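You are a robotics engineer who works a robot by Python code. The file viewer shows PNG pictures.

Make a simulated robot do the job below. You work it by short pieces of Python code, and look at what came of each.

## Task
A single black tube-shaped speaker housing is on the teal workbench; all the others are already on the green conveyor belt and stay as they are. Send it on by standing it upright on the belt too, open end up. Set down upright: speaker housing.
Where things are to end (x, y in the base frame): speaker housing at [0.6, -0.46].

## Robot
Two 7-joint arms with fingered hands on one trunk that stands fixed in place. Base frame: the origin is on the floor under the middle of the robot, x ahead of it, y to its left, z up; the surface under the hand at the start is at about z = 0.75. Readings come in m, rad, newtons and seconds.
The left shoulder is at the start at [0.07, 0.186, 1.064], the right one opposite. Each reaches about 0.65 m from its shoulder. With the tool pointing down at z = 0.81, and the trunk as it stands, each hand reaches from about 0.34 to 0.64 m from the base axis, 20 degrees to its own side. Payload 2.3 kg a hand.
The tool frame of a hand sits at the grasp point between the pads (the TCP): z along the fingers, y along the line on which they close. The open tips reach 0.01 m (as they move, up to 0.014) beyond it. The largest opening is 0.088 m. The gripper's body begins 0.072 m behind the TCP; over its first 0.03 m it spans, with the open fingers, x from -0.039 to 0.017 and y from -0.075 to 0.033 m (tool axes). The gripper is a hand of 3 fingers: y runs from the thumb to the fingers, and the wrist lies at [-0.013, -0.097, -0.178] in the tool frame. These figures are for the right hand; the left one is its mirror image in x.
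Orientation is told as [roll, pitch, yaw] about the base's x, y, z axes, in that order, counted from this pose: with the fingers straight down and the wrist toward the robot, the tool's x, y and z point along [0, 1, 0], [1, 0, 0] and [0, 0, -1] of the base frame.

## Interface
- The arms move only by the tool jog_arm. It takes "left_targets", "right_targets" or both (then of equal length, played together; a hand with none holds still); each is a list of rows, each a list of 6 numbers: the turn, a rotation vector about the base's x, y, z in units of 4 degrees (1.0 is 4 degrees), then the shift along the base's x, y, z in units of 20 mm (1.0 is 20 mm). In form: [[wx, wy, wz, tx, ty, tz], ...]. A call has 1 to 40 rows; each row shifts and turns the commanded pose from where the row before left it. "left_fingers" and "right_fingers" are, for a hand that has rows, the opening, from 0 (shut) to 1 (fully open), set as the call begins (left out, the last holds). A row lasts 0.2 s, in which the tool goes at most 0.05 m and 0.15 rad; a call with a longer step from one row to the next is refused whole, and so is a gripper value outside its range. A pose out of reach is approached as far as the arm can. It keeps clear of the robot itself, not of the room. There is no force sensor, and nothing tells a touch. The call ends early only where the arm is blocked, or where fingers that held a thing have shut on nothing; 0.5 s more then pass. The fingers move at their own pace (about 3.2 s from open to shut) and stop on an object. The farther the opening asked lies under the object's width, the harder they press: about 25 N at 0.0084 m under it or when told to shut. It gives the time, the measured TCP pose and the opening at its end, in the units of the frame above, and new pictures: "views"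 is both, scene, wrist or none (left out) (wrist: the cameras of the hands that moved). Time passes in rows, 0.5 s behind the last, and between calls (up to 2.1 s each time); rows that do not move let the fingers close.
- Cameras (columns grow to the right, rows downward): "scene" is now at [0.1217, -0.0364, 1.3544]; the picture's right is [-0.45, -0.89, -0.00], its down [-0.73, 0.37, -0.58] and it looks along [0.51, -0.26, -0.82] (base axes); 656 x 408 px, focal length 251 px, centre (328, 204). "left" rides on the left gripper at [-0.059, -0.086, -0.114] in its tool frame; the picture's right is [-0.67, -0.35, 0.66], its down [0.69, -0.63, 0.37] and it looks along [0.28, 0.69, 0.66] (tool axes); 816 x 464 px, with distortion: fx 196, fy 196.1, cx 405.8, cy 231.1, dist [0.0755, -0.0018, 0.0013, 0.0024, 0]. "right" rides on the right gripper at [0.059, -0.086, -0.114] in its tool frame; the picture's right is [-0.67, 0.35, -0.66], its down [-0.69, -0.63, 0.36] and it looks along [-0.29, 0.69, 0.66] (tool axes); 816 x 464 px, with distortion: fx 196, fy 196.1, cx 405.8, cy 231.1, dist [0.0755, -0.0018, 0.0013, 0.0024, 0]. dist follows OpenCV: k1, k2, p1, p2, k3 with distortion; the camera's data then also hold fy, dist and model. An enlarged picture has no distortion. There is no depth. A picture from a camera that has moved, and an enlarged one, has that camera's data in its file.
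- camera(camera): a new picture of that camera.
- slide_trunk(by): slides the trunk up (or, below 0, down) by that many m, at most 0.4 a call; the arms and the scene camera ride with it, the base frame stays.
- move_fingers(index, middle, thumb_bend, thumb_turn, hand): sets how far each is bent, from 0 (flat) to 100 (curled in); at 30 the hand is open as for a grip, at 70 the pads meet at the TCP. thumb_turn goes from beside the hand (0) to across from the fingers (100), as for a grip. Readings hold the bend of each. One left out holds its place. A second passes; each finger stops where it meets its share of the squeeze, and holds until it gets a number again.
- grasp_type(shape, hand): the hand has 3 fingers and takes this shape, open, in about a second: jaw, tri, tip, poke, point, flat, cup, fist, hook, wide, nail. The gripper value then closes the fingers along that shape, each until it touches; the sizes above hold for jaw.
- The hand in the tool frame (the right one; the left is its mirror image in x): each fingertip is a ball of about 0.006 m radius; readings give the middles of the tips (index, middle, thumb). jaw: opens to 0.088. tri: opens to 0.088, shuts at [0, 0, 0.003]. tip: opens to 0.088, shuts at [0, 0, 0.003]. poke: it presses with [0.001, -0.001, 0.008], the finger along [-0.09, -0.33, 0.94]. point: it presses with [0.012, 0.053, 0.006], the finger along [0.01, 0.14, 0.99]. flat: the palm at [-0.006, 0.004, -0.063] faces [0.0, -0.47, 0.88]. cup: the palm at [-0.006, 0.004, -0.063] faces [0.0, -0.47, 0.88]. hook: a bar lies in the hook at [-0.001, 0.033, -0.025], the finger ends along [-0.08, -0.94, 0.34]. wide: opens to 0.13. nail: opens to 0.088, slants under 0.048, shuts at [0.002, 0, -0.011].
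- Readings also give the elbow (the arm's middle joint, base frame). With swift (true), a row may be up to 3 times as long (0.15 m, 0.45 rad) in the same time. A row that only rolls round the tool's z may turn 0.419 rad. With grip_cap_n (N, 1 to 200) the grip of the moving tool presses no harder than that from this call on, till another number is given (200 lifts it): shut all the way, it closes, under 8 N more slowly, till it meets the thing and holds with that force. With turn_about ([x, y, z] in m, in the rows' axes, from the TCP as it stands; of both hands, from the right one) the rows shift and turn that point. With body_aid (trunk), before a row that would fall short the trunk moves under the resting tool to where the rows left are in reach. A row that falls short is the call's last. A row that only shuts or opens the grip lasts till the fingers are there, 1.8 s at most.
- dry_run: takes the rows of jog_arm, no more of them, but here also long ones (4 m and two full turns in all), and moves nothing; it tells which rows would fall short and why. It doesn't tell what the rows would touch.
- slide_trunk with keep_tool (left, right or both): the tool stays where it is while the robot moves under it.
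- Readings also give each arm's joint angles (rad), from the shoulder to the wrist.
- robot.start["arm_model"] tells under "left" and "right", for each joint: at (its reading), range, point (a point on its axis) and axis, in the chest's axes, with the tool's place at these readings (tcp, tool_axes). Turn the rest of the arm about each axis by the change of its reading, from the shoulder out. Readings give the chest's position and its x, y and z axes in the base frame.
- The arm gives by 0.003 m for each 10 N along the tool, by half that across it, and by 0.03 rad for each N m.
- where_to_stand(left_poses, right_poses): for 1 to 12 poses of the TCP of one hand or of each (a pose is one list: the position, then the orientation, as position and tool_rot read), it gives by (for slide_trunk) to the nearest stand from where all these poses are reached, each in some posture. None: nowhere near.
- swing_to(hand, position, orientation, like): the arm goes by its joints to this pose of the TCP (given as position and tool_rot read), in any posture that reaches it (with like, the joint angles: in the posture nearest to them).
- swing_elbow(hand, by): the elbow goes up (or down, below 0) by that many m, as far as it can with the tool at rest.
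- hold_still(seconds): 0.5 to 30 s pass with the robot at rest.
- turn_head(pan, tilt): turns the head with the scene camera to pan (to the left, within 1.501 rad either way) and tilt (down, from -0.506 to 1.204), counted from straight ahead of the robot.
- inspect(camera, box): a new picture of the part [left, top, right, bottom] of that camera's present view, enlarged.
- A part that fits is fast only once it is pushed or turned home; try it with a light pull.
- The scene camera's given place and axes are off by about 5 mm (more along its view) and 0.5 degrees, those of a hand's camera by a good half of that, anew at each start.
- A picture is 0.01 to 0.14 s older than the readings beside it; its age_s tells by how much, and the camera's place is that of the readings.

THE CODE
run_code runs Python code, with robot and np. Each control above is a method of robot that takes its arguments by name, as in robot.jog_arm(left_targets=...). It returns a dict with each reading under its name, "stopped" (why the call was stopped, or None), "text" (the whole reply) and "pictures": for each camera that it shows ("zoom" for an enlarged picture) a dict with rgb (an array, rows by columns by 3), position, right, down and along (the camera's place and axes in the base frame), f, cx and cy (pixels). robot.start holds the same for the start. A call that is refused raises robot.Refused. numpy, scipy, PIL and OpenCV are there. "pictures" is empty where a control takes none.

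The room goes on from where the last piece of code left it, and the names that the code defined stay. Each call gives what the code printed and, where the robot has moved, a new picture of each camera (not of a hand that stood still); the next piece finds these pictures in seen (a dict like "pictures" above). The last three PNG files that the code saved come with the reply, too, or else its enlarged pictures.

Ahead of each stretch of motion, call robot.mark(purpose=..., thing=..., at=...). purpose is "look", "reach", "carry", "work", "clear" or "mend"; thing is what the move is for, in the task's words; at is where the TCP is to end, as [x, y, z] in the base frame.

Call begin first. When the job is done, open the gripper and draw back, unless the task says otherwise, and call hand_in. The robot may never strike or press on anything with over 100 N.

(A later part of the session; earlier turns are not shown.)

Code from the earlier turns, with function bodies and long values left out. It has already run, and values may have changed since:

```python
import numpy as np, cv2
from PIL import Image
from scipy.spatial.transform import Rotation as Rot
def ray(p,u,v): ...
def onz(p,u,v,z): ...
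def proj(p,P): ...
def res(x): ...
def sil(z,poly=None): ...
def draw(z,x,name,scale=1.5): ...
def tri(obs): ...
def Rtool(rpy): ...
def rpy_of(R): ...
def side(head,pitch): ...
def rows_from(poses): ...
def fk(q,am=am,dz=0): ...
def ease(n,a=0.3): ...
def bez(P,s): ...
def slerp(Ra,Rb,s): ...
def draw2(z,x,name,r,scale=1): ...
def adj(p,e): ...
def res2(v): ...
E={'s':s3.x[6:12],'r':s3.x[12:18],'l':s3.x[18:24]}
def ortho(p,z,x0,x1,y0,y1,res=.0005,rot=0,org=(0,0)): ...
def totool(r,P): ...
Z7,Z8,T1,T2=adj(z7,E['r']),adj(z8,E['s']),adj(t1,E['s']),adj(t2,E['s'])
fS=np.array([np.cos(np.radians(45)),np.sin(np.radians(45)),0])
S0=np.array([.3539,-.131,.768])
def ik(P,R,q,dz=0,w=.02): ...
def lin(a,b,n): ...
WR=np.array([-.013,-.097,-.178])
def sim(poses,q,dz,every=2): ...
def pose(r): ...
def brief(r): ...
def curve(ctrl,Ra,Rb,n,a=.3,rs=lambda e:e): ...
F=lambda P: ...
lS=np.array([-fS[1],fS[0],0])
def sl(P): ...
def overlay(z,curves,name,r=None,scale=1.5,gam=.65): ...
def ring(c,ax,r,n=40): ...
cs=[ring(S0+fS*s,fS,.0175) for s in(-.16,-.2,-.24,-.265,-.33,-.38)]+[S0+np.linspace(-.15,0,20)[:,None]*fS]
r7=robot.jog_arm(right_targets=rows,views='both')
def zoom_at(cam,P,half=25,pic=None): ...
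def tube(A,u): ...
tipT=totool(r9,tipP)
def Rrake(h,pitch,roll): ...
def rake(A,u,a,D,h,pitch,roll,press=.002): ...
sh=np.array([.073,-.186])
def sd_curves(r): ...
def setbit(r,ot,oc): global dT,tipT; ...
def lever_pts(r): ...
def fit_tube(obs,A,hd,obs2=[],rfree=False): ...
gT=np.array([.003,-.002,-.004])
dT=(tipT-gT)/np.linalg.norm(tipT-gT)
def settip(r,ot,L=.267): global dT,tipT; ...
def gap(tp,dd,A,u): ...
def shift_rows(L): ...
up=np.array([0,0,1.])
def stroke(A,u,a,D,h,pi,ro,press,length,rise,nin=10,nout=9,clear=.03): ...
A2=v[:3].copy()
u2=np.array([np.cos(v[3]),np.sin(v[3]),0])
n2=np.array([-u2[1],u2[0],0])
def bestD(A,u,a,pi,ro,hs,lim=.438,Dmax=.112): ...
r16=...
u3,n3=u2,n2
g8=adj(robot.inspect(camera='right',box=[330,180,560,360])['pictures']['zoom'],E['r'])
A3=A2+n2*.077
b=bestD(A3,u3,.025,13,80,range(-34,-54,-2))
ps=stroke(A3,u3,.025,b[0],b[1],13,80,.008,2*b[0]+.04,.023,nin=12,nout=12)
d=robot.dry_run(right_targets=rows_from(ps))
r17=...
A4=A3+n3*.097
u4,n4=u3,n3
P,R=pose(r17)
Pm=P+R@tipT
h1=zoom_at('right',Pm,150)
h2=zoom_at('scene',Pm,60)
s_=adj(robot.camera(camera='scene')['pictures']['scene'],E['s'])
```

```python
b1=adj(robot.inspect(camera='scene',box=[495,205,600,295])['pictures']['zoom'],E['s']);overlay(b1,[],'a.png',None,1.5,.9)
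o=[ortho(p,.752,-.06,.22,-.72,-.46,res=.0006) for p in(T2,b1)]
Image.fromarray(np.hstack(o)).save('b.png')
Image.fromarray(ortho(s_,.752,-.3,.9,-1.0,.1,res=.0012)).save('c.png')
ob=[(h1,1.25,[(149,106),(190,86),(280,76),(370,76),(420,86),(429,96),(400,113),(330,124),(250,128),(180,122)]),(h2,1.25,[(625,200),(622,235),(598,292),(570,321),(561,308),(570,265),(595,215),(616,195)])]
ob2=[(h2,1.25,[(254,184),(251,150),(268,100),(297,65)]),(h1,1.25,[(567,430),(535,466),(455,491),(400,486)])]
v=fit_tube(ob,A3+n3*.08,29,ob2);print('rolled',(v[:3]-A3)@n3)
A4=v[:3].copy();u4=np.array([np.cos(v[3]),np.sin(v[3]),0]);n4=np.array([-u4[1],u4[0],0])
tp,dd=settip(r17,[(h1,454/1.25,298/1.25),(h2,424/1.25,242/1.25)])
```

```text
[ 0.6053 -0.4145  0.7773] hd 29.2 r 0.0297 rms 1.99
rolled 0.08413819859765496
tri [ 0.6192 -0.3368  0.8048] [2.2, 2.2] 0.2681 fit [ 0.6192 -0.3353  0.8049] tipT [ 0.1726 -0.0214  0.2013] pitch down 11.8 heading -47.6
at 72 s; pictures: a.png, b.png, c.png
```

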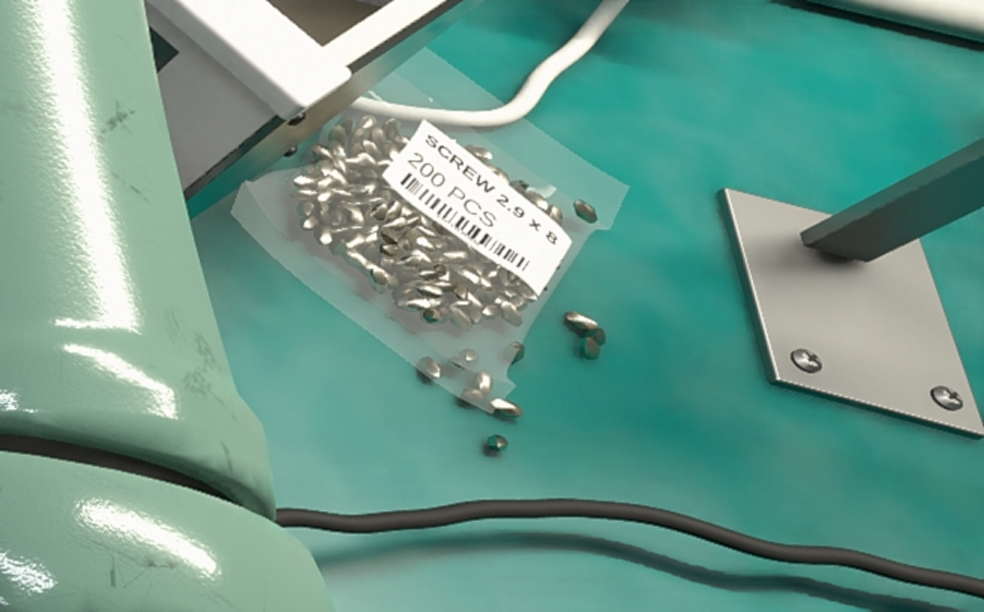

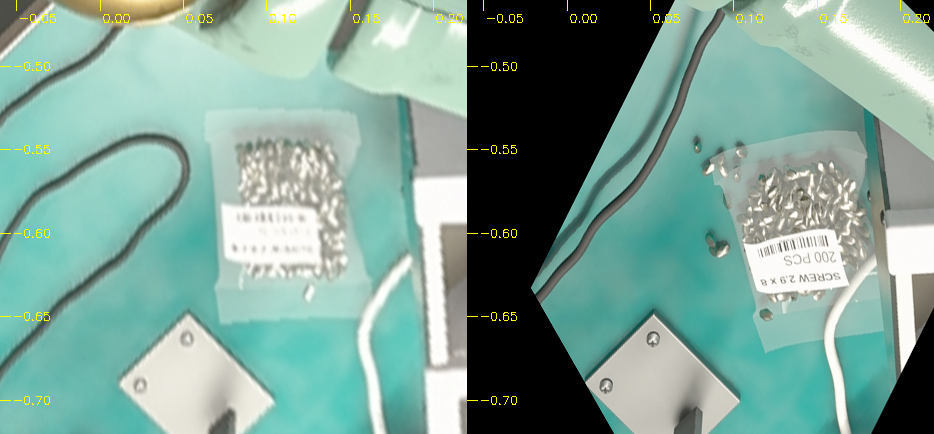

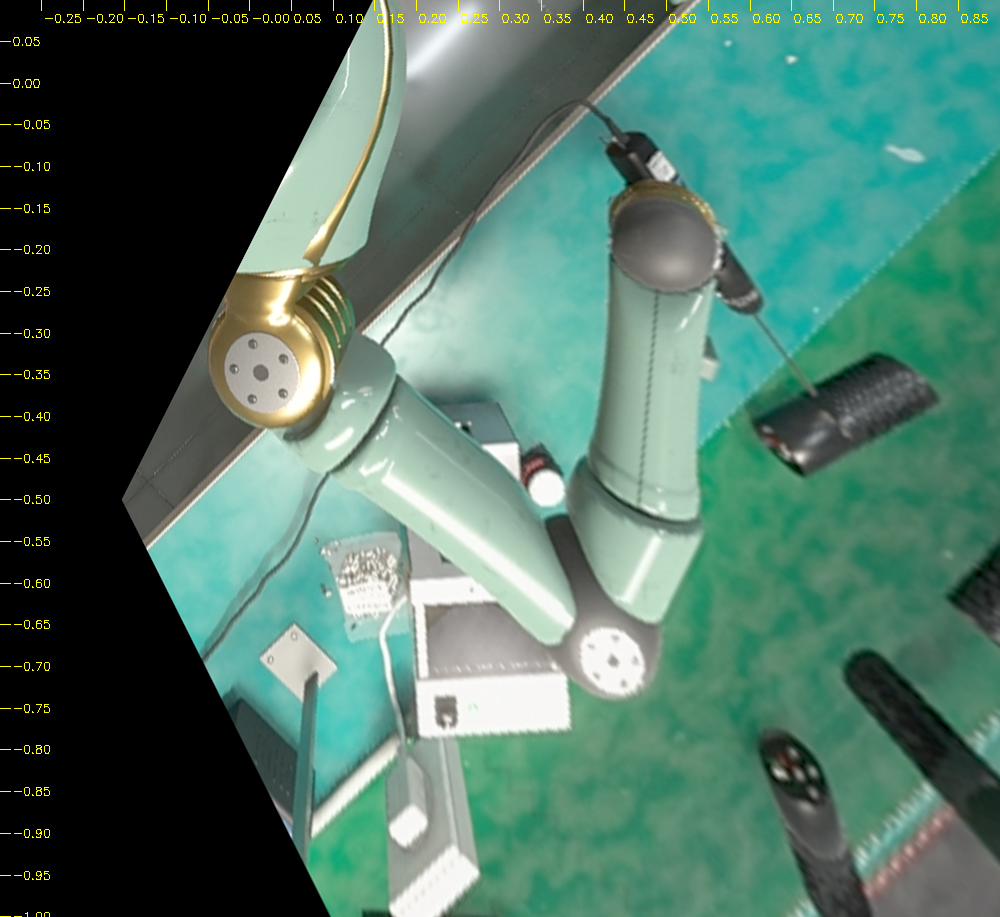

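```python
def rollabout(R,u,deg): return Rot.from_rotvec(np.radians(deg)*u).as_matrix()@R
for a_,p_,ro in[(.035,35,0),(.035,40,0),(.04,40,-10),(.04,45,-15),(.045,40,-15),(.05,45,-20)]:
    Rq=rollabout(side(29.2,p_),u4,ro);Pq=A4+u4*a_+rollabout(np.eye(3),u4,ro)@np.array([0,0,-.008]);W=Pq+Rq@WR
    print(a_,p_,ro,'wrist',W.round(3),'hor %.3f'%np.linalg.norm(W[:2]-sh),robot.where_to_stand(right_poses=[[*F(Pq),*F(rpy_of(Rq))]])['text'])
    for dz in(-.11,-.14):
        q,e=ik(Pq,Rq,[1.5,.4,0,.6,0,.6,.8],dz);print('   ',dz,q.round(2),'%.4f'%e,fk(q,dz=dz)[2][3].round(3))
```

```text
0.035 35 0 wrist [ 0.455 -0.388  0.861] hor 0.432 by: None
    -0.11 [ 1.43  0.53  0.58  0.22  0.25 -0.23  0.32] 0.0020 [ 0.269 -0.29   0.907]
    -0.14 [ 1.62  0.6   0.53  0.45  0.05 -0.17  0.47] 0.0001 [ 0.267 -0.305  0.914]
0.035 40 0 wrist [ 0.462 -0.383  0.874] hor 0.436 by: None
    -0.11 [ 1.48  0.5   0.35  0.22  0.18 -0.28  0.54] 0.0038 [ 0.272 -0.287  0.913]
    -0.14 [ 1.6   0.51  0.29  0.31  0.12 -0.3   0.6 ] 0.0003 [ 0.274 -0.291  0.908]
0.04 40 -10 wrist [ 0.459 -0.368  0.855] hor 0.427 by: None
    -0.11 [ 1.5   0.52  0.51  0.39 -0.16 -0.01  0.6 ] 0.0003 [ 0.272 -0.29   0.92 ]
    -0.14 [ 1.69  0.53  0.3   0.57 -0.13  0.03  0.71] 0.0001 [ 0.272 -0.295  0.926]
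0.04 45 -15 wrist [ 0.463 -0.355  0.857] hor 0.425 by: None
    -0.11 [ 1.58  0.41  0.03  0.47 -0.    0.07  0.81] 0.0001 [ 0.28  -0.277  0.932]
    -0.14 [ 1.73  0.41 -0.04  0.62  0.01  0.08  0.8 ] 0.0000 [ 0.281 -0.277  0.934]
0.045 40 -15 wrist [ 0.46  -0.36   0.845] hor 0.424 by: None
    -0.11 [ 1.48  0.48  0.37  0.38 -0.3   0.09  0.84] 0.0003 [ 0.275 -0.283  0.915]
    -0.14 [ 1.67  0.48  0.19  0.59 -0.16  0.13  0.81] 0.0001 [ 0.276 -0.288  0.923]
0.05 45 -20 wrist [ 0.468 -0.344  0.846] hor 0.426 by: None
    -0.11 [ 1.46  0.34 -0.22  0.31  0.23  0.07  0.82] 0.0004 [ 0.281 -0.266  0.909]
    -0.14 [ 1.66  0.34 -0.16  0.56  0.14  0.14  0.79] 0.0000 [ 0.286 -0.266  0.921]
at 74 s; pictures: scene
```

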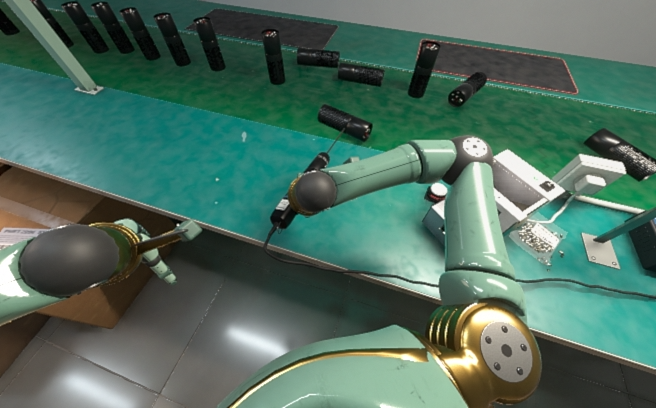

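```python
ps=stroke(A4,u4,.048,.104,-33,13,80,.008,.25,.025,nin=12,nout=11)
for P,R in ps[::2]: t=P+R@tipT;tail=t-R@dT*.385;print(t.round(3),'D %.3f gap %.3f'%(-(t-A4)@n4,gap(t,R@dT,A4,u4)),(P+R@WR).round(2),'tail',tail.round(2),np.hypot(tail[0]+.1,tail[1]+.7).round(3))
d=robot.dry_run(right_targets=rows_from(ps));print(d['text'])
if d['text'].startswith('every row'):
    robot.mark(purpose='mend',thing='speaker housing, raked back with the screwdriver',at=F(ps[-1][0]))
    r18=robot.jog_arm(right_targets=rows_from(ps));brief(r18);cur=ps[-1]
```

```text
[ 0.619 -0.337  0.802] D -0.061 gap -0.020 [ 0.31 -0.11  1.  ] tail [ 0.37 -0.06  0.88] 0.794
[ 0.623 -0.341  0.815] D -0.056 gap -0.007 [ 0.31 -0.12  1.02] tail [ 0.37 -0.07  0.89] 0.786
[ 0.651 -0.367  0.83 ] D -0.019 gap 0.016 [ 0.33 -0.17  1.03] tail [ 0.38 -0.11  0.91] 0.76
[ 0.694 -0.408  0.835] D 0.038 gap 0.033 [ 0.36 -0.24  1.04] tail [ 0.4  -0.17  0.92] 0.726
[ 0.736 -0.448  0.824] D 0.093 gap 0.036 [ 0.39 -0.31  1.03] tail [ 0.42 -0.24  0.91] 0.698
[ 0.749 -0.46   0.787] D 0.110 gap 0.006 [ 0.4  -0.33  1.  ] tail [ 0.43 -0.26  0.87] 0.694
[ 0.749 -0.46   0.773] D 0.110 gap -0.008 [ 0.4  -0.33  0.98] tail [ 0.43 -0.26  0.86] 0.694
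[ 0.738 -0.441  0.775] D 0.088 gap -0.011 [ 0.39 -0.31  0.98] tail [ 0.42 -0.24  0.86] 0.699
[ 0.71  -0.391  0.781] D 0.030 gap -0.020 [ 0.36 -0.26  0.99] tail [ 0.4  -0.19  0.87] 0.713
[ 0.68  -0.338  0.787] D -0.030 gap -0.030 [ 0.33 -0.2   1.  ] tail [ 0.37 -0.13  0.87] 0.733
[ 0.651 -0.285  0.793] D -0.091 gap -0.039 [ 0.3  -0.15  1.  ] tail [ 0.34 -0.08  0.88] 0.757
[ 0.629 -0.247  0.798] D -0.135 gap -0.046 [ 0.28 -0.11  1.01] tail [ 0.31 -0.04  0.88] 0.777
every row is in reach
right fingertips at the last pose, as now bent (base frame): [[0.407, -0.103, 0.834], [0.405, -0.087, 0.839], [0.419, -0.097, 0.874]]
t 82.2 stopped None 
 pos [0.4096, -0.0962, 0.8567] rot [-0.169, 1.227, 3.109] open 0.0266 [56.0, 59.0, 59.0, 100.0] 
 tips [[0.0059, 0.0204, 0.0043], [-0.0092, 0.0184, 0.0031], [-0.0007, -0.0215, 0.0024]] 
 q [1.768, 0.721, 1.487, 2.335, 1.117, 1.419, 1.564] elbow [0.2552, -0.3172, 1.0177] chest [0.0049, -0.0008, 0.9847]
at 82 s; pictures: scene, right
```

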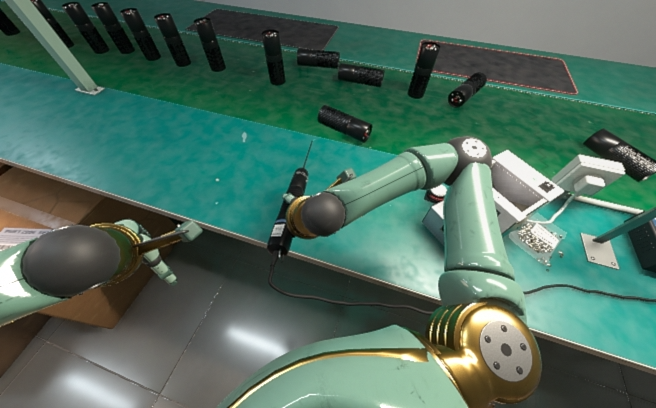

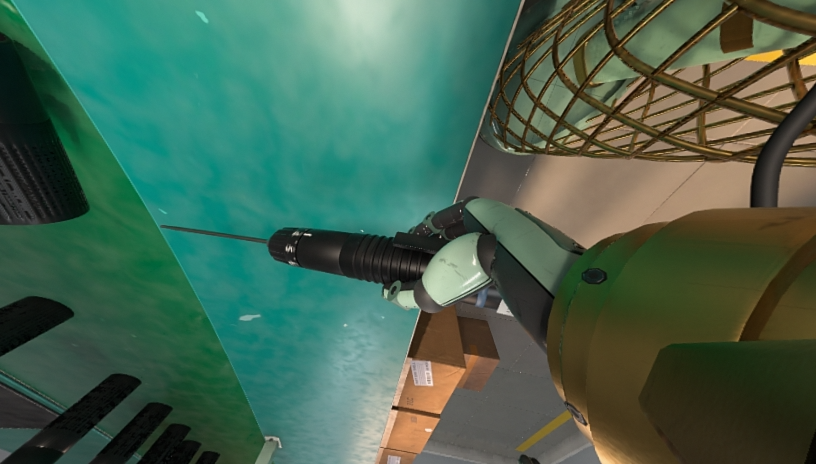

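```python
h2=zoom_at('scene',A4+u4*.06+n4*.03,55)
h1=adj(robot.inspect(camera='right',box=[0,20,280,300])['pictures']['zoom'],E['r'])
seam=np.array([[.5+t,.5+t-.977,.7493] for t in np.linspace(0,.3,40)])
for n,h in zip('ab',(h1,h2)): overlay(h,sd_curves(r18)+tube(A4,u4)+[seam],n+'.png',None,1.5)
overlay(adj(r7['pictures']['right'],E['r']),[seam],'c.png',None,2)
```

```text
at 85 s; pictures: a.png, b.png, c.png
```

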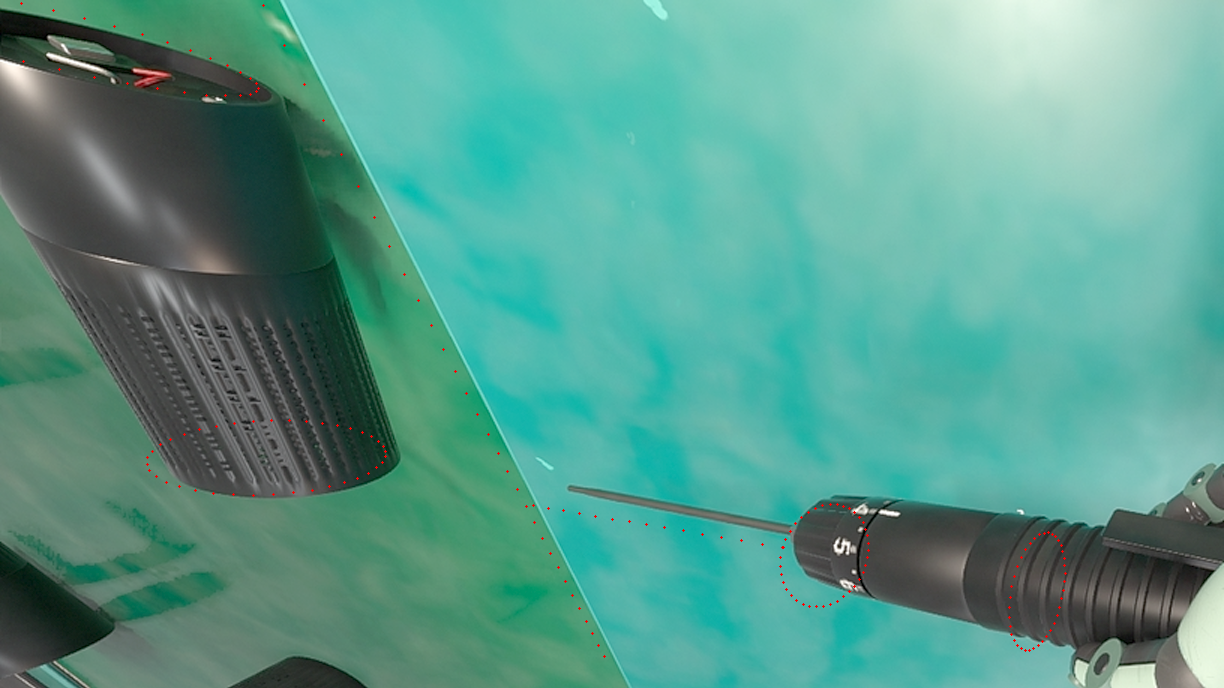

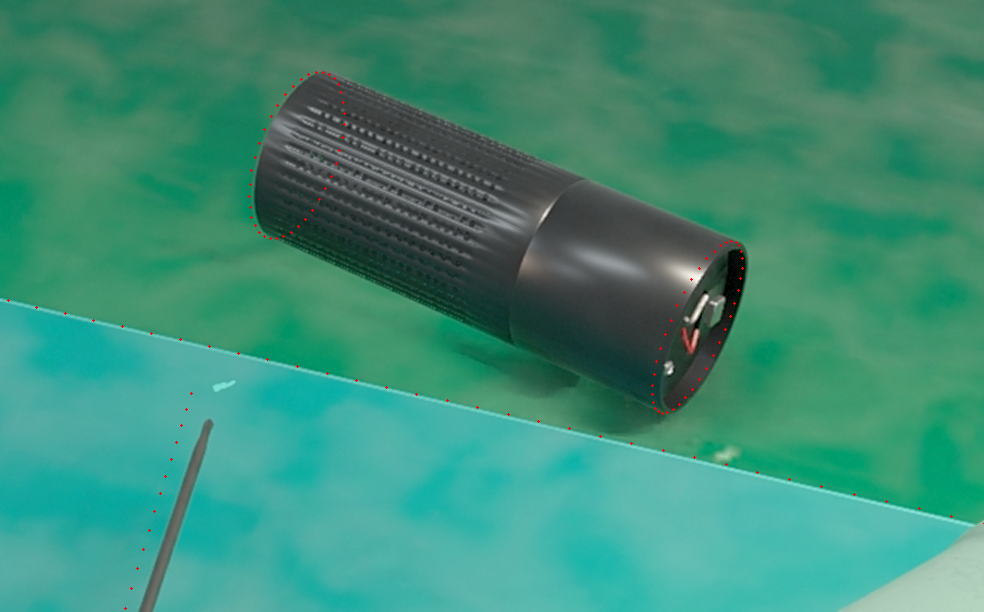

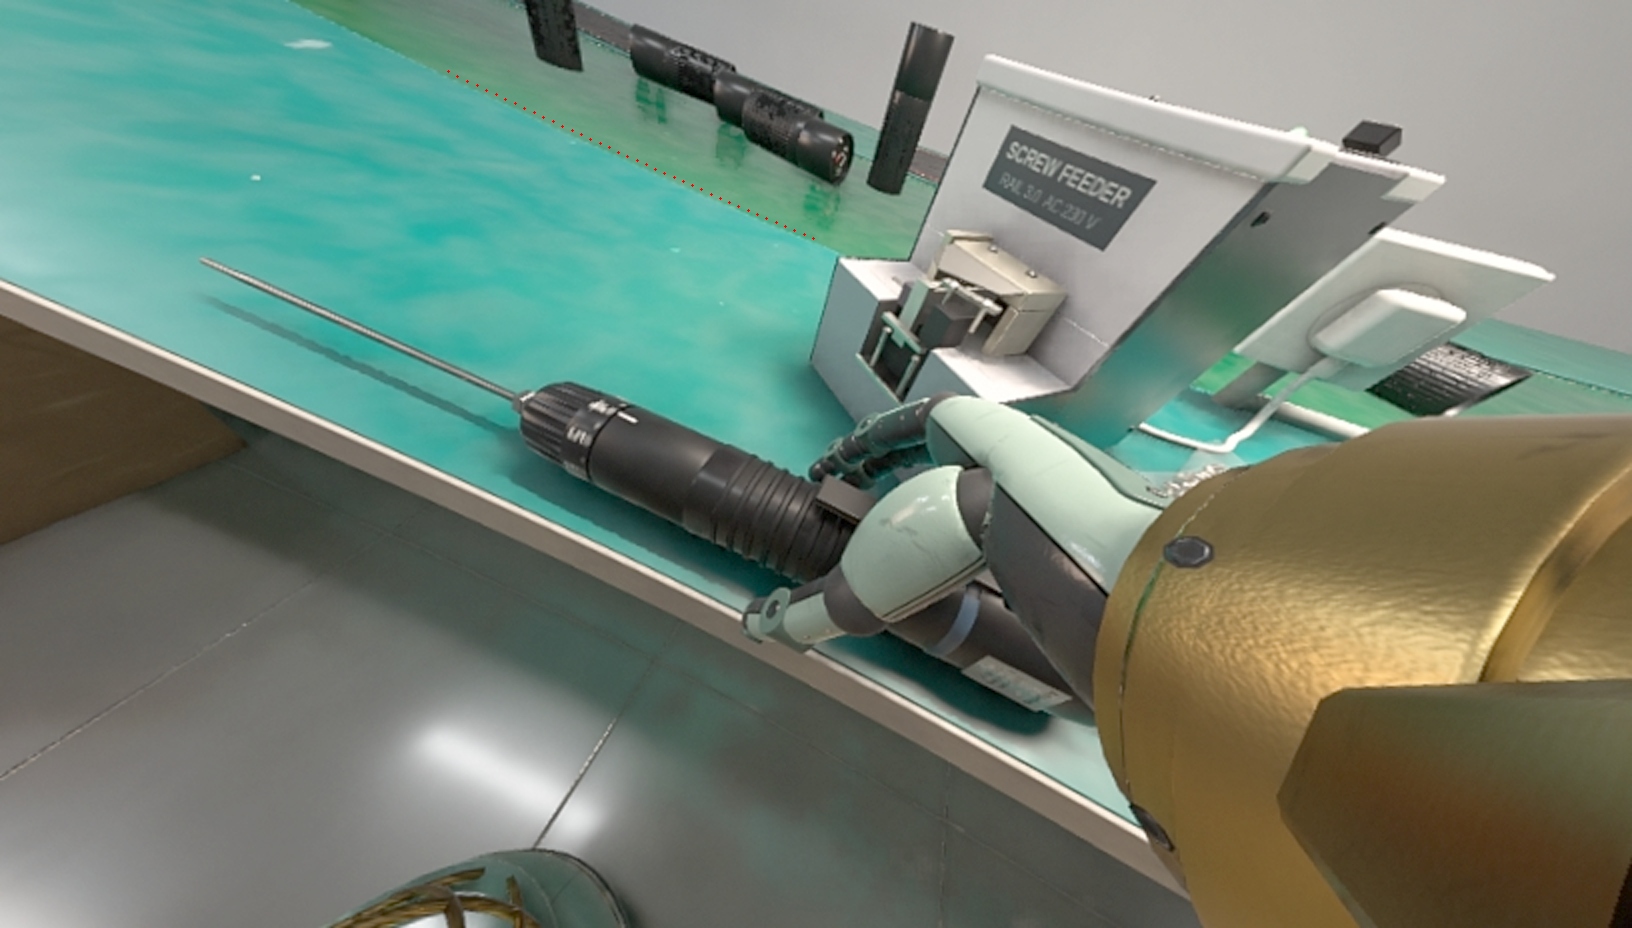

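```python
for a_,p_,ro in[(.035,35,0),(.035,40,0),(.04,40,-8),(.045,45,-12)]:
    Rq=rollabout(side(29.2,p_),u4,ro);Pq=A4+u4*a_+[0,0,-.008]+up*.08
    mid=(np.array([.5,-.3,.9]),side(20,40))
    print(a_,p_,ro,robot.dry_run(right_targets=rows_from([cur]+lin(cur,mid,6)+lin(mid,(Pq-Rq[:,2]*.06,Rq),4)+[(Pq,Rq)]))['text'][:150])
tp,dd=settip(r18,[(h1,567/1.5,488/1.5),(h2,209/1.5,420/1.5)])
tipT=(tipT+np.array([.1726,-.0214,.2013]))/2;dT=(tipT-gT)/np.linalg.norm(tipT-gT)
RB=Rrake(45,0,0);PB=S0-fS*.25-lS*.012-RB@gT;print(PB,(PB+RB@WR))
for dz in(.14,.18):
    s_h=up*(dz+.08)
    MB=np.array([.31,-.215,.835]);RMB=Rrake(15,0,10)
    way=[cur]+lin(cur,(cur[0]-s_h,cur[1]),4)+[(P-s_h,R) for P,R in lin(cur,(MB,RMB),8)+lin((MB,RMB),(PB+up*.03,RB),8)+[(PB,RB)]]
    print(dz,robot.dry_run(right_targets=rows_from(way))['text'][:200])
```

```text
0.035 35 0 every row is in reach
right fingertips at the last pose, as now bent (base frame): [[0.651, -0.414, 0.852], [0.641, -0.415, 0.841], [0.626, -0.378, 0.
0.035 40 0 every row is in reach
right fingertips at the last pose, as now bent (base frame): [[0.651, -0.414, 0.852], [0.64, -0.415, 0.842], [0.625, -0.378, 0.8
0.04 40 -8 every row is in reach
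right fingertips at the last pose, as now bent (base frame): [[0.655, -0.411, 0.855], [0.645, -0.413, 0.844], [0.63, -0.376, 0.8
0.045 45 -12 every row is in reach
right fingertips at the last pose, as now bent (base frame): [[0.659, -0.408, 0.856], [0.649, -0.411, 0.846], [0.635, -0.374, 0.
tri [ 0.6215 -0.2411  0.7901] [2.7, 2.7] 0.2662 fit [ 0.6226 -0.24    0.7885] tipT [ 0.1732 -0.0091  0.2016] pitch down 15.5 heading -33.0
[ 0.18781876 -0.31695886  0.76313898] [ 0.01488742 -0.3426787   0.86655678]
0.14 every row is in reach
right fingertips at the last pose, as now bent (base frame): [[0.206, -0.329, 0.546], [0.196, -0.333, 0.536], [0.174, -0.301, 0.543]]
0.18 every row is in reach
right fingertips at the last pose, as now bent (base frame): [[0.206, -0.329, 0.506], [0.196, -0.333, 0.496], [0.174, -0.301, 0.503]]
at 87 s; pictures: scene
```

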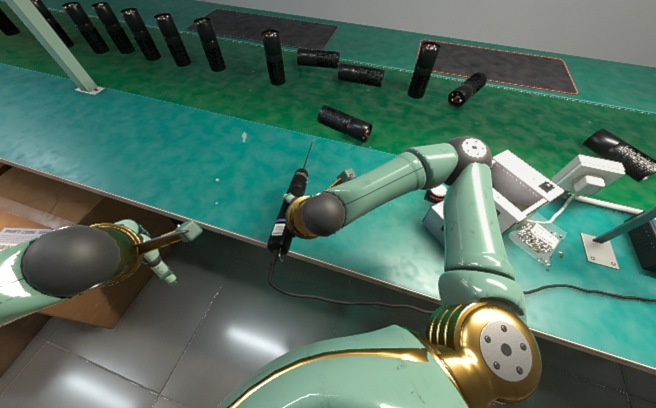

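```python
robot.mark(purpose='mend',thing='screwdriver, back to its place',at=F(PB))
r19=robot.slide_trunk(by=.22,keep_tool='right');brief(r19)
MB=np.array([.31,-.235,.83]);RMB=Rrake(22,0,8)
ps=curve([cur[0],[.38,-.19,.845],MB],cur[1],RMB,18,.25)
d=robot.dry_run(right_targets=rows_from(ps));print(d['text'])
if d['text'].startswith('every row') and r19['stopped'] is None:
    r20=robot.jog_arm(right_targets=rows_from(ps),views='both');brief(r20);cur=ps[-1]
    overlay(adj(robot.inspect(camera='scene',box=[290,170,630,400])['pictures']['zoom'],E['s']),sd_curves(r20),'b.png',r20,1.5)
```

```text
t 90.6 stopped None 
 pos [0.4097, -0.0961, 0.8564] rot [-0.169, 1.227, 3.109] open 0.026 [55.0, 59.0, 58.0, 100.0] 
 tips [[0.0043, 0.0221, 0.0036], [-0.0092, 0.0184, 0.0031], [0.0003, -0.0208, 0.0033]] 
 q [1.136, 0.578, 1.148, 1.918, 0.283, 1.094, 1.763] elbow [0.2498, -0.2964, 1.1134] chest [0.0068, -0.0008, 1.2039]
every row is in reach
right fingertips at the last pose, as now bent (base frame): [[0.322, -0.254, 0.829], [0.311, -0.252, 0.82], [0.304, -0.214, 0.832]]
t 94.6 stopped None 
 pos [0.3093, -0.235, 0.8293] rot [0.872, 0.142, -1.238] open 0.0265 [58.0, 59.0, 57.0, 100.0] 
 tips [[0.0066, 0.0203, 0.0027], [-0.0092, 0.0184, 0.0031], [0.0001, -0.0225, 0.0029]] 
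 q [1.178, 0.543, 0.319, 2.059, -0.133, 1.735, 0.981] elbow [0.2457, -0.2982, 1.1098] chest [0.0058, -0.0014, 1.2045]
at 95 s; pictures: scene, right, left, b.png
```

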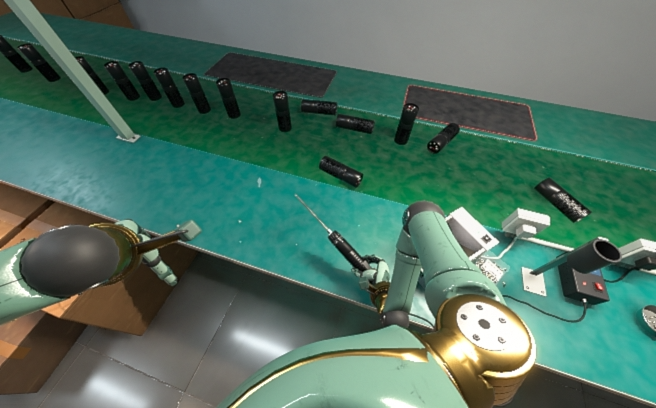

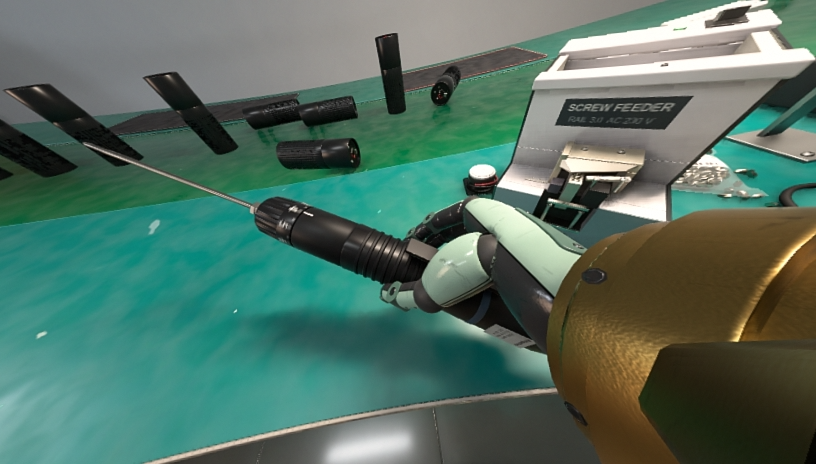

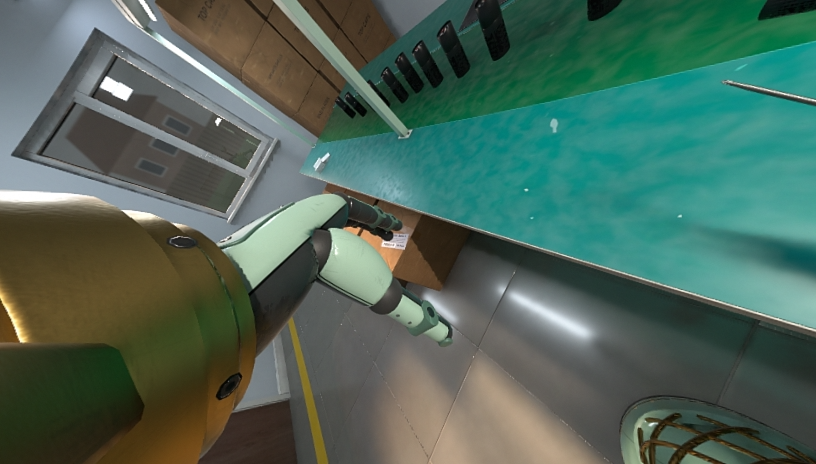

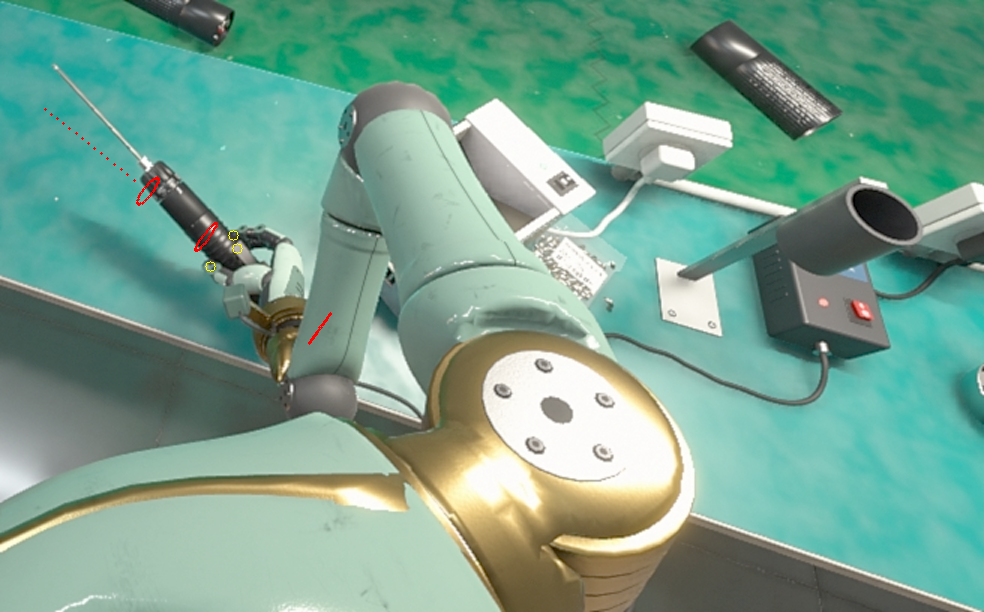

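```python
pp=r20['pictures'];lp=adj(robot.camera(camera='left')['pictures']['left'],E['l'])
gT=np.array([.002,-.001,-.004])
tp,dd=settip(r20,[(adj(pp['right'],E['r']),84,144),(lp,724,82),(adj(pp['scene'],E['s']),295,194)])
RB=Rrake(45,0.5,0);PB=S0-fS*.252-lS*.012-RB@gT;print(PB)
ps=curve([cur[0],[.25,-.255,.82],PB+[.012,.018,.04],PB+up*.012],cur[1],RB,14,.3,rs=lambda e:min(1,e/.75))
for P,R in ps[::2]: print(P.round(3),'tail',(P+R@(tipT-dT*.385)).round(3),(P+R@(tipT-dT*.42)).round(3))
d=robot.dry_run(right_targets=rows_from(ps));print(d['text'])
if d['text'].startswith('every row'):
    r21=robot.jog_arm(right_targets=rows_from(ps),views='both');brief(r21);cur=ps[-1]
    P,R=pose(r21);Pm=P+R@(tipT-dT*.07)
    h1=zoom_at('right',Pm,130);h2=zoom_at('scene',Pm,42)
    for n,h in zip('ab',(h1,h2)): overlay(h,sd_curves(r21),n+'.png',None,1)
    overlay(adj(robot.inspect(camera='scene',box=[290,170,630,400])['pictures']['zoom'],E['s']),sd_curves(r21),'c.png',r21,1.5)
```

```text
tri [ 0.5536 -0.1517  0.9122] [0.5, 0.7, 1.0] 0.2715 fit [ 0.5521 -0.1514  0.9124] tipT [ 0.2283 -0.0115  0.1437] pitch down -17.0 heading 18.9
[ 0.18522134 -0.31809043  0.76355323]
[ 0.31  -0.235  0.83 ] tail [ 0.205 -0.271  0.801] [ 0.173 -0.282  0.79 ]
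[ 0.303 -0.238  0.829] tail [ 0.198 -0.277  0.801] [ 0.166 -0.289  0.792]
[ 0.281 -0.247  0.824] tail [ 0.179 -0.296  0.803] [ 0.148 -0.311  0.796]
[ 0.252 -0.262  0.817] tail [ 0.156 -0.324  0.805] [ 0.127 -0.343  0.8  ]
[ 0.226 -0.28   0.808] tail [ 0.137 -0.354  0.806] [ 0.11  -0.376  0.804]
[ 0.202 -0.3    0.795] tail [ 0.12 -0.38  0.8 ] [ 0.095 -0.405  0.801]
[ 0.188 -0.314  0.781] tail [ 0.106 -0.394  0.787] [ 0.082 -0.419  0.787]
[ 0.185 -0.318  0.776] tail [ 0.103 -0.399  0.781] [ 0.078 -0.423  0.781]
every row is in reach
right fingertips at the last pose, as now bent (base frame): [[0.202, -0.328, 0.777], [0.192, -0.335, 0.769], [0.17, -0.301, 0.774]]
t 99.0 stopped None 
 pos [0.1832, -0.319, 0.7766] rot [0.567, -0.002, -0.826] open 0.0267 [58.0, 60.0, 57.0, 100.0] 
 tips [[0.0066, 0.0203, 0.0027], [-0.0092, 0.0184, 0.0031], [0.0005, -0.0234, 0.003]] 
 q [0.836, 0.588, -0.075, 1.765, -0.442, 1.768, 0.935] elbow [0.1966, -0.315, 1.0582] chest [0.0035, -0.0022, 1.2042]
at 99 s; pictures: scene, right, a.png, b.png, c.png
```

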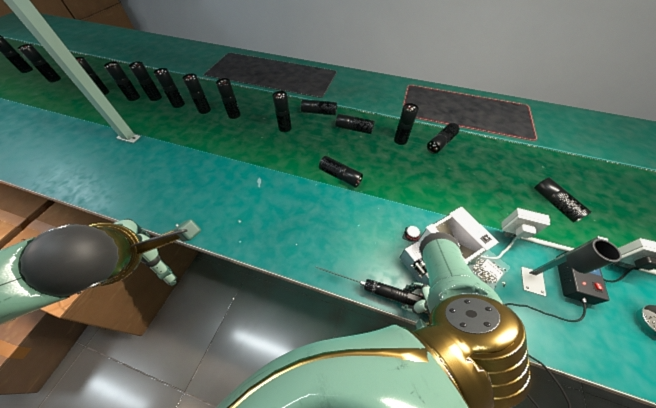

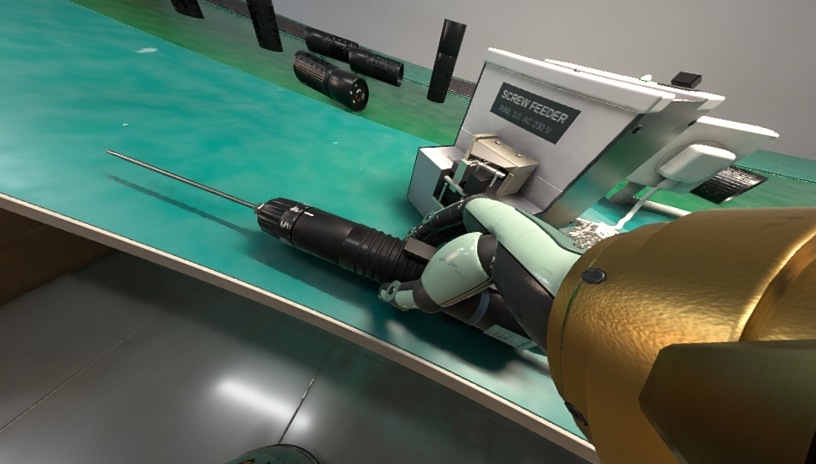

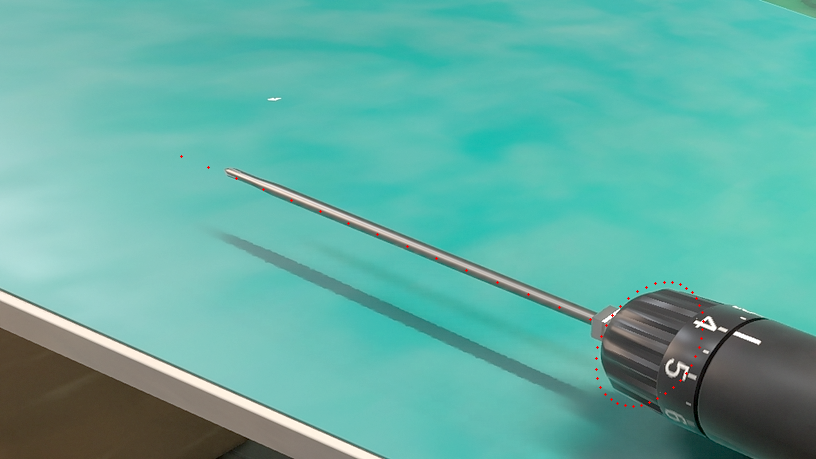

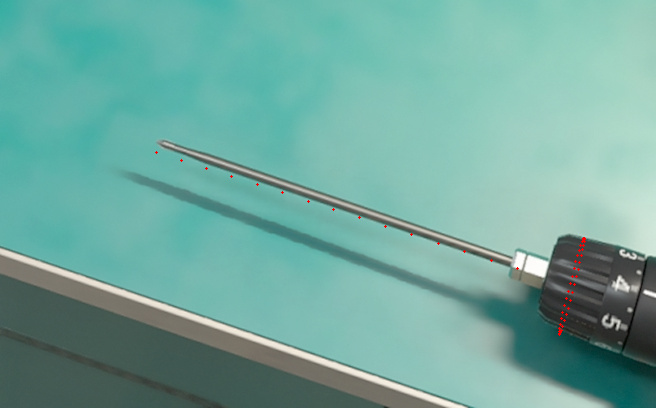

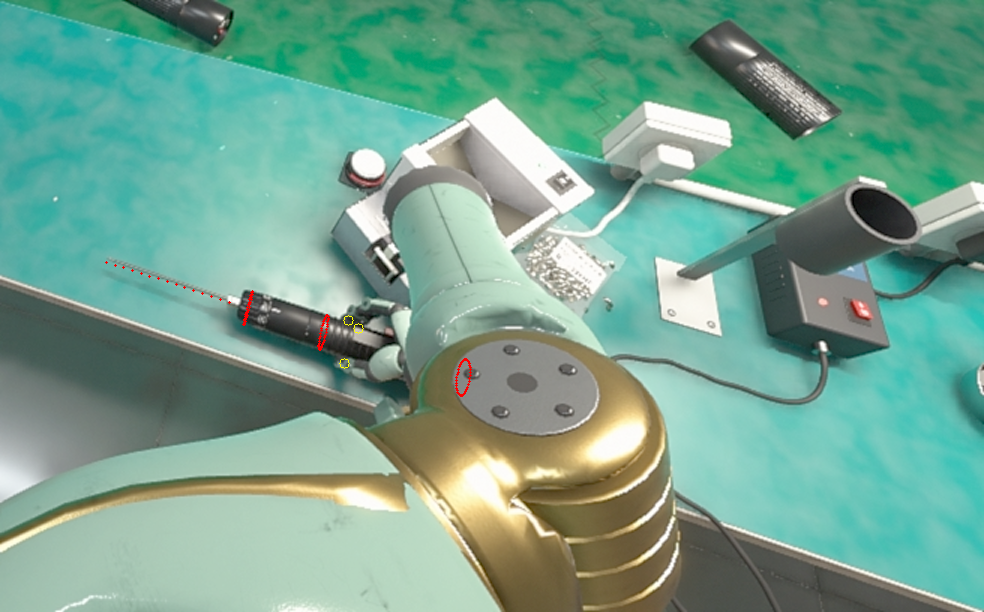

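```python
r22=robot.jog_arm(right_targets=shift_rows([-up*.004,-up*.005,-up*.003,-up*.0005]));brief(r22);cur=(cur[0]-up*.0125,cur[1])
robot.mark(purpose='clear',thing='screwdriver',at=F(cur[0]+[.01,.02,.07]))
r23=robot.jog_arm(right_targets=[[0]*6],right_fingers=.6,views='both');brief(r23)
overlay(adj(r23['pictures']['right'],E['r']),cs,'a.png',r23,1.5)
```

```text
t 100.4 stopped None 
 pos [0.1838, -0.3189, 0.7651] rot [0.569, -0.002, -0.819] open 0.027 [58.0, 60.0, 57.0, 100.0] 
 tips [[0.0066, 0.0203, 0.0027], [-0.0092, 0.0184, 0.0031], [0.0005, -0.0234, 0.003]] 
 q [0.796, 0.574, -0.049, 1.689, -0.431, 1.73, 0.948] elbow [0.1899, -0.3129, 1.0551] chest [0.003, -0.0023, 1.205]
t 101.9 stopped None 
 pos [0.1833, -0.3169, 0.7645] rot [0.567, -0.004, -0.821] open 0.0564 [46.0, 41.0, 45.0, 99.0] 
 tips [[0.0047, 0.032, 0.003], [-0.0085, 0.0383, 0.0033], [0.0, -0.0343, 0.0024]] 
 q [0.798, 0.576, -0.052, 1.691, -0.431, 1.728, 0.948] elbow [0.1905, -0.3103, 1.0517] chest [0.0036, -0.0001, 1.2043]
at 102 s; pictures: scene, right, a.png
```

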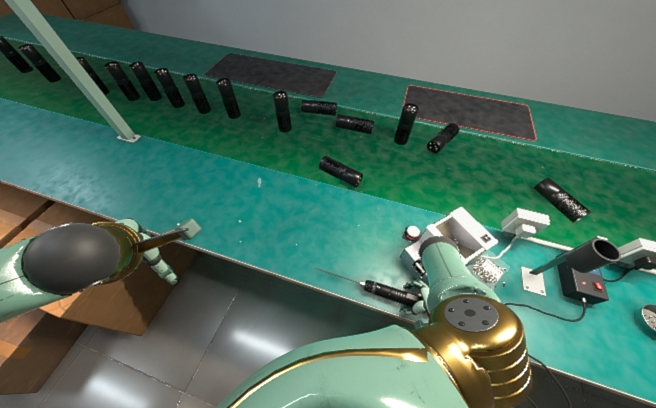

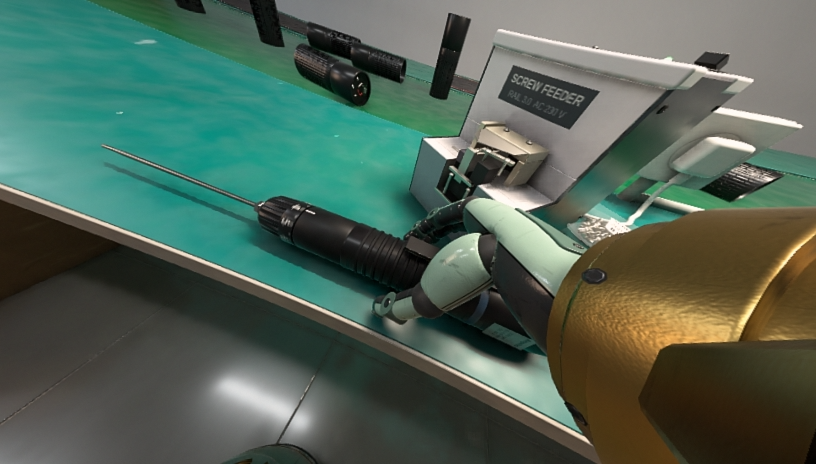

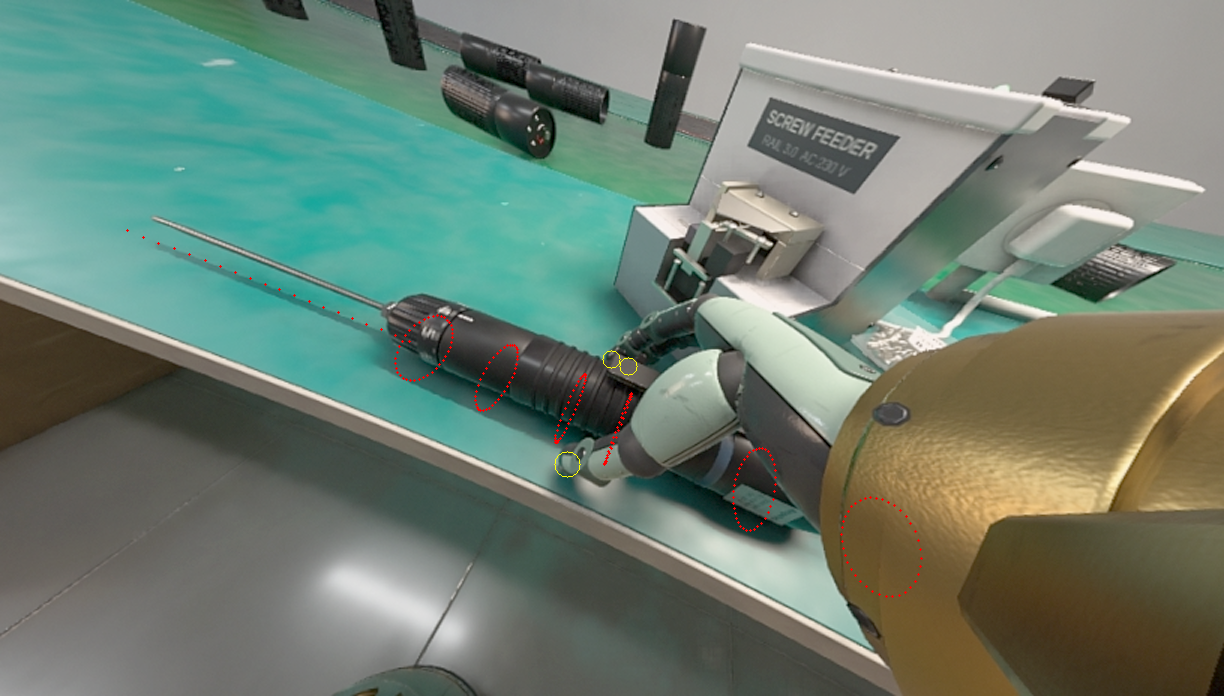

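```python
boxes=[([.17,-.445,.75],[.305,-.375,.845]),([.17,-.58,.75],[.31,-.435,.91]),([.315,-.485,.75],[.365,-.43,.795])]
def clr(q,dz):
    P,R,pts=fk(q,dz=dz);m=9
    for a,b,r in[(pts[1],pts[3],.05),(pts[3],pts[5],.04),(pts[5],P+R@[-.012,-.03,-.09],.035)]:
        for s in np.linspace(0,1,12):
            X=a+(b-a)*s
            for lo,hi in boxes: m=min(m,np.linalg.norm(X-np.clip(X,lo,hi))-r)
            m=min(m,X[2]-.75-r)
    return m
def sim2(poses,q,dz,every=3):
    for i,(P,R) in enumerate(poses):
        d_=dz[i] if np.ndim(dz) else dz
        q,e=ik(P,R,q,d_)
        if i%every==every-1 or e>.002 or i==len(poses)-1:
            pts=fk(q,dz=d_)[2];print(np.round(P,3),'q',q.round(2),'err %.3f'%e,'elb',pts[3].round(2),'clr %.3f'%clr(q,d_))
    return q
A4=np.array([.604,-.415,.7775])
Rr8=rollabout(np.eye(3),u4,-8);Rq=Rr8@side(29.2,40);Pq=A4+u4*.04+Rr8@np.array([0,0,-.007])
MC=np.array([.50,-.33,.88]);RMC=side(29.2,42)
pA=curve([cur[0],cur[0]+[0,.006,.06],cur[0]+[.03,.04,.1],[.36,-.27,.88],MC],cur[1],RMC,17,.25,rs=lambda e:np.clip((e-.2)/.8,0,1))
print(robot.dry_run(right_targets=rows_from(pA))['text'])
q=sim2(pA,r23['right_joint angles'],.14)
q=sim2([pA[-1]]*9,q,np.linspace(.14,-.13,9))
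q=sim2(lin(pA[-1],(Pq-u4*.03+up*.055,Rq),6)+[(Pq,Rq)],q,-.13)
Rz9=Rot.from_euler('z',9,degrees=True).as_matrix();A5=np.array([.44,-.285,.779]);Pl=A5+Rz9@(Pq-A4);Rl=Rz9@Rq
q=sim2(lin((Pq,Rq),(Pl,Rl),9),q,-.13)
u5=Rz9@u4;P2=A5+u5*.09-up*.013;R2=side(38,90)
q=sim2(lin((Pl,Rl),(P2+up*.07,R2),6)+lin((P2+up*.07,R2),(P2,R2),3),q,-.13)
q=sim2(lin((P2,R2),([.54,-.33,.9],side(22,20)),9)+lin(([.54,-.33,.9],side(22,20)),([.613,-.459,.839],side(2,0)),6),q,-.13)
```

```text
every row is in reach
right fingertips at the last pose, as now bent (base frame): [[0.519, -0.355, 0.883], [0.512, -0.362, 0.872], [0.484, -0.3, 0.879]]
[ 0.186 -0.316  0.777] q [ 0.86  0.61 -0.06  1.77 -0.47  1.74  0.91] err 0.000 elb [ 0.2  -0.32  1.07] clr 0.028
[ 0.221 -0.298  0.833] q [ 1.2   0.64 -0.18  2.12 -0.52  1.77  0.8 ] err 0.000 elb [ 0.23 -0.33  1.12] clr 0.049
[ 0.303 -0.288  0.864] q [ 1.55  0.61 -0.16  2.18 -0.41  1.54  0.81] err 0.000 elb [ 0.26 -0.32  1.18] clr 0.074
[ 0.39  -0.297  0.876] q [ 1.7   0.57 -0.08  1.98 -0.28  1.23  0.88] err 0.000 elb [ 0.26 -0.31  1.21] clr 0.075
[ 0.471 -0.319  0.88 ] q [ 1.68  0.54  0.02  1.62 -0.22  0.93  0.97] err 0.000 elb [ 0.27 -0.3   1.2 ] clr 0.096
[ 0.5  -0.33  0.88] q [ 1.63  0.53  0.06  1.45 -0.22  0.82  1.01] err 0.000 elb [ 0.27 -0.3   1.19] clr 0.101
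[ 0.5  -0.33  0.88] q [ 1.96  0.55 -0.06  1.7  -0.19  0.78  0.95] err 0.000 elb [ 0.26 -0.31  1.19] clr 0.101
[ 0.5  -0.33  0.88] q [ 2.41  0.47 -0.23  1.9  -0.14  0.57  0.93] err 0.000 elb [ 0.22 -0.29  1.17] clr 0.101
[ 0.5  -0.33  0.88] q [ 2.75  0.34 -0.32  1.89 -0.11  0.23  0.96] err 0.000 elb [ 0.17 -0.27  1.12] clr 0.101
[ 0.557 -0.37   0.853] q [ 2.45  0.48 -0.2   1.51 -0.19  0.21  0.94] err 0.000 elb [ 0.22 -0.3   1.07] clr 0.080
[ 0.613 -0.411  0.826] q [ 2.03  0.62  0.12  0.92 -0.32  0.05  0.9 ] err 0.000 elb [ 0.25 -0.32  1.  ] clr 0.060
[ 0.639 -0.396  0.771] q [ 1.64  0.55  0.38  0.52 -0.33 -0.02  0.86] err 0.000 elb [ 0.27 -0.3   0.93] clr 0.030
[ 0.584 -0.351  0.771] q [ 2.07  0.56  0.04  1.36 -0.15  0.44  0.77] err 0.000 elb [ 0.25 -0.31  1.01] clr 0.030
[ 0.528 -0.306  0.772] q [ 2.27  0.55 -0.05  1.82 -0.14  0.71  0.71] err 0.000 elb [ 0.23 -0.31  1.04] clr 0.031
[ 0.472 -0.261  0.772] q [ 2.38  0.53 -0.08  2.18 -0.13  0.97  0.66] err 0.000 elb [ 0.22 -0.3   1.06] clr 0.031
[ 0.491 -0.245  0.804] q [ 2.53 -0.11 -0.22  1.93  0.37  0.17  0.6 ] err 0.000 elb [ 0.22 -0.17  1.11] clr 0.093
[ 0.511 -0.229  0.836] q [ 2.33 -0.38 -0.46  1.29  0.11 -0.74  0.89] err 0.000 elb [ 0.24 -0.11  1.07] clr 0.134
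[ 0.511 -0.229  0.766] q [ 2.18 -0.38 -0.42  1.36  0.02 -0.54  1.05] err 0.000 elb [ 0.26 -0.11  1.04] clr 0.071
[ 0.52  -0.263  0.811] q [ 2.41 -0.19 -0.35  1.68  0.04 -0.08  1.08] err 0.000 elb [ 0.24 -0.15  1.09] clr 0.102
[ 0.53  -0.296  0.855] q [ 2.54  0.1  -0.29  1.84  0.01  0.31  1.11] err 0.000 elb [ 0.22 -0.21  1.11] clr 0.122
[ 0.54 -0.33  0.9 ] q [ 2.59  0.38 -0.23  1.87 -0.08  0.64  1.21] err 0.000 elb [ 0.2  -0.28  1.1 ] clr 0.092
[ 0.576 -0.394  0.869] q [ 2.24  0.48 -0.14  1.52 -0.01  0.8   1.29] err 0.000 elb [ 0.24 -0.29  1.04] clr 0.055
[ 0.613 -0.459  0.839] q [1.74 0.5  0.01 0.86 0.18 0.73 1.35] err 0.000 elb [ 0.27 -0.29  0.95] clr 0.036
at 102 s; pictures: scene
```

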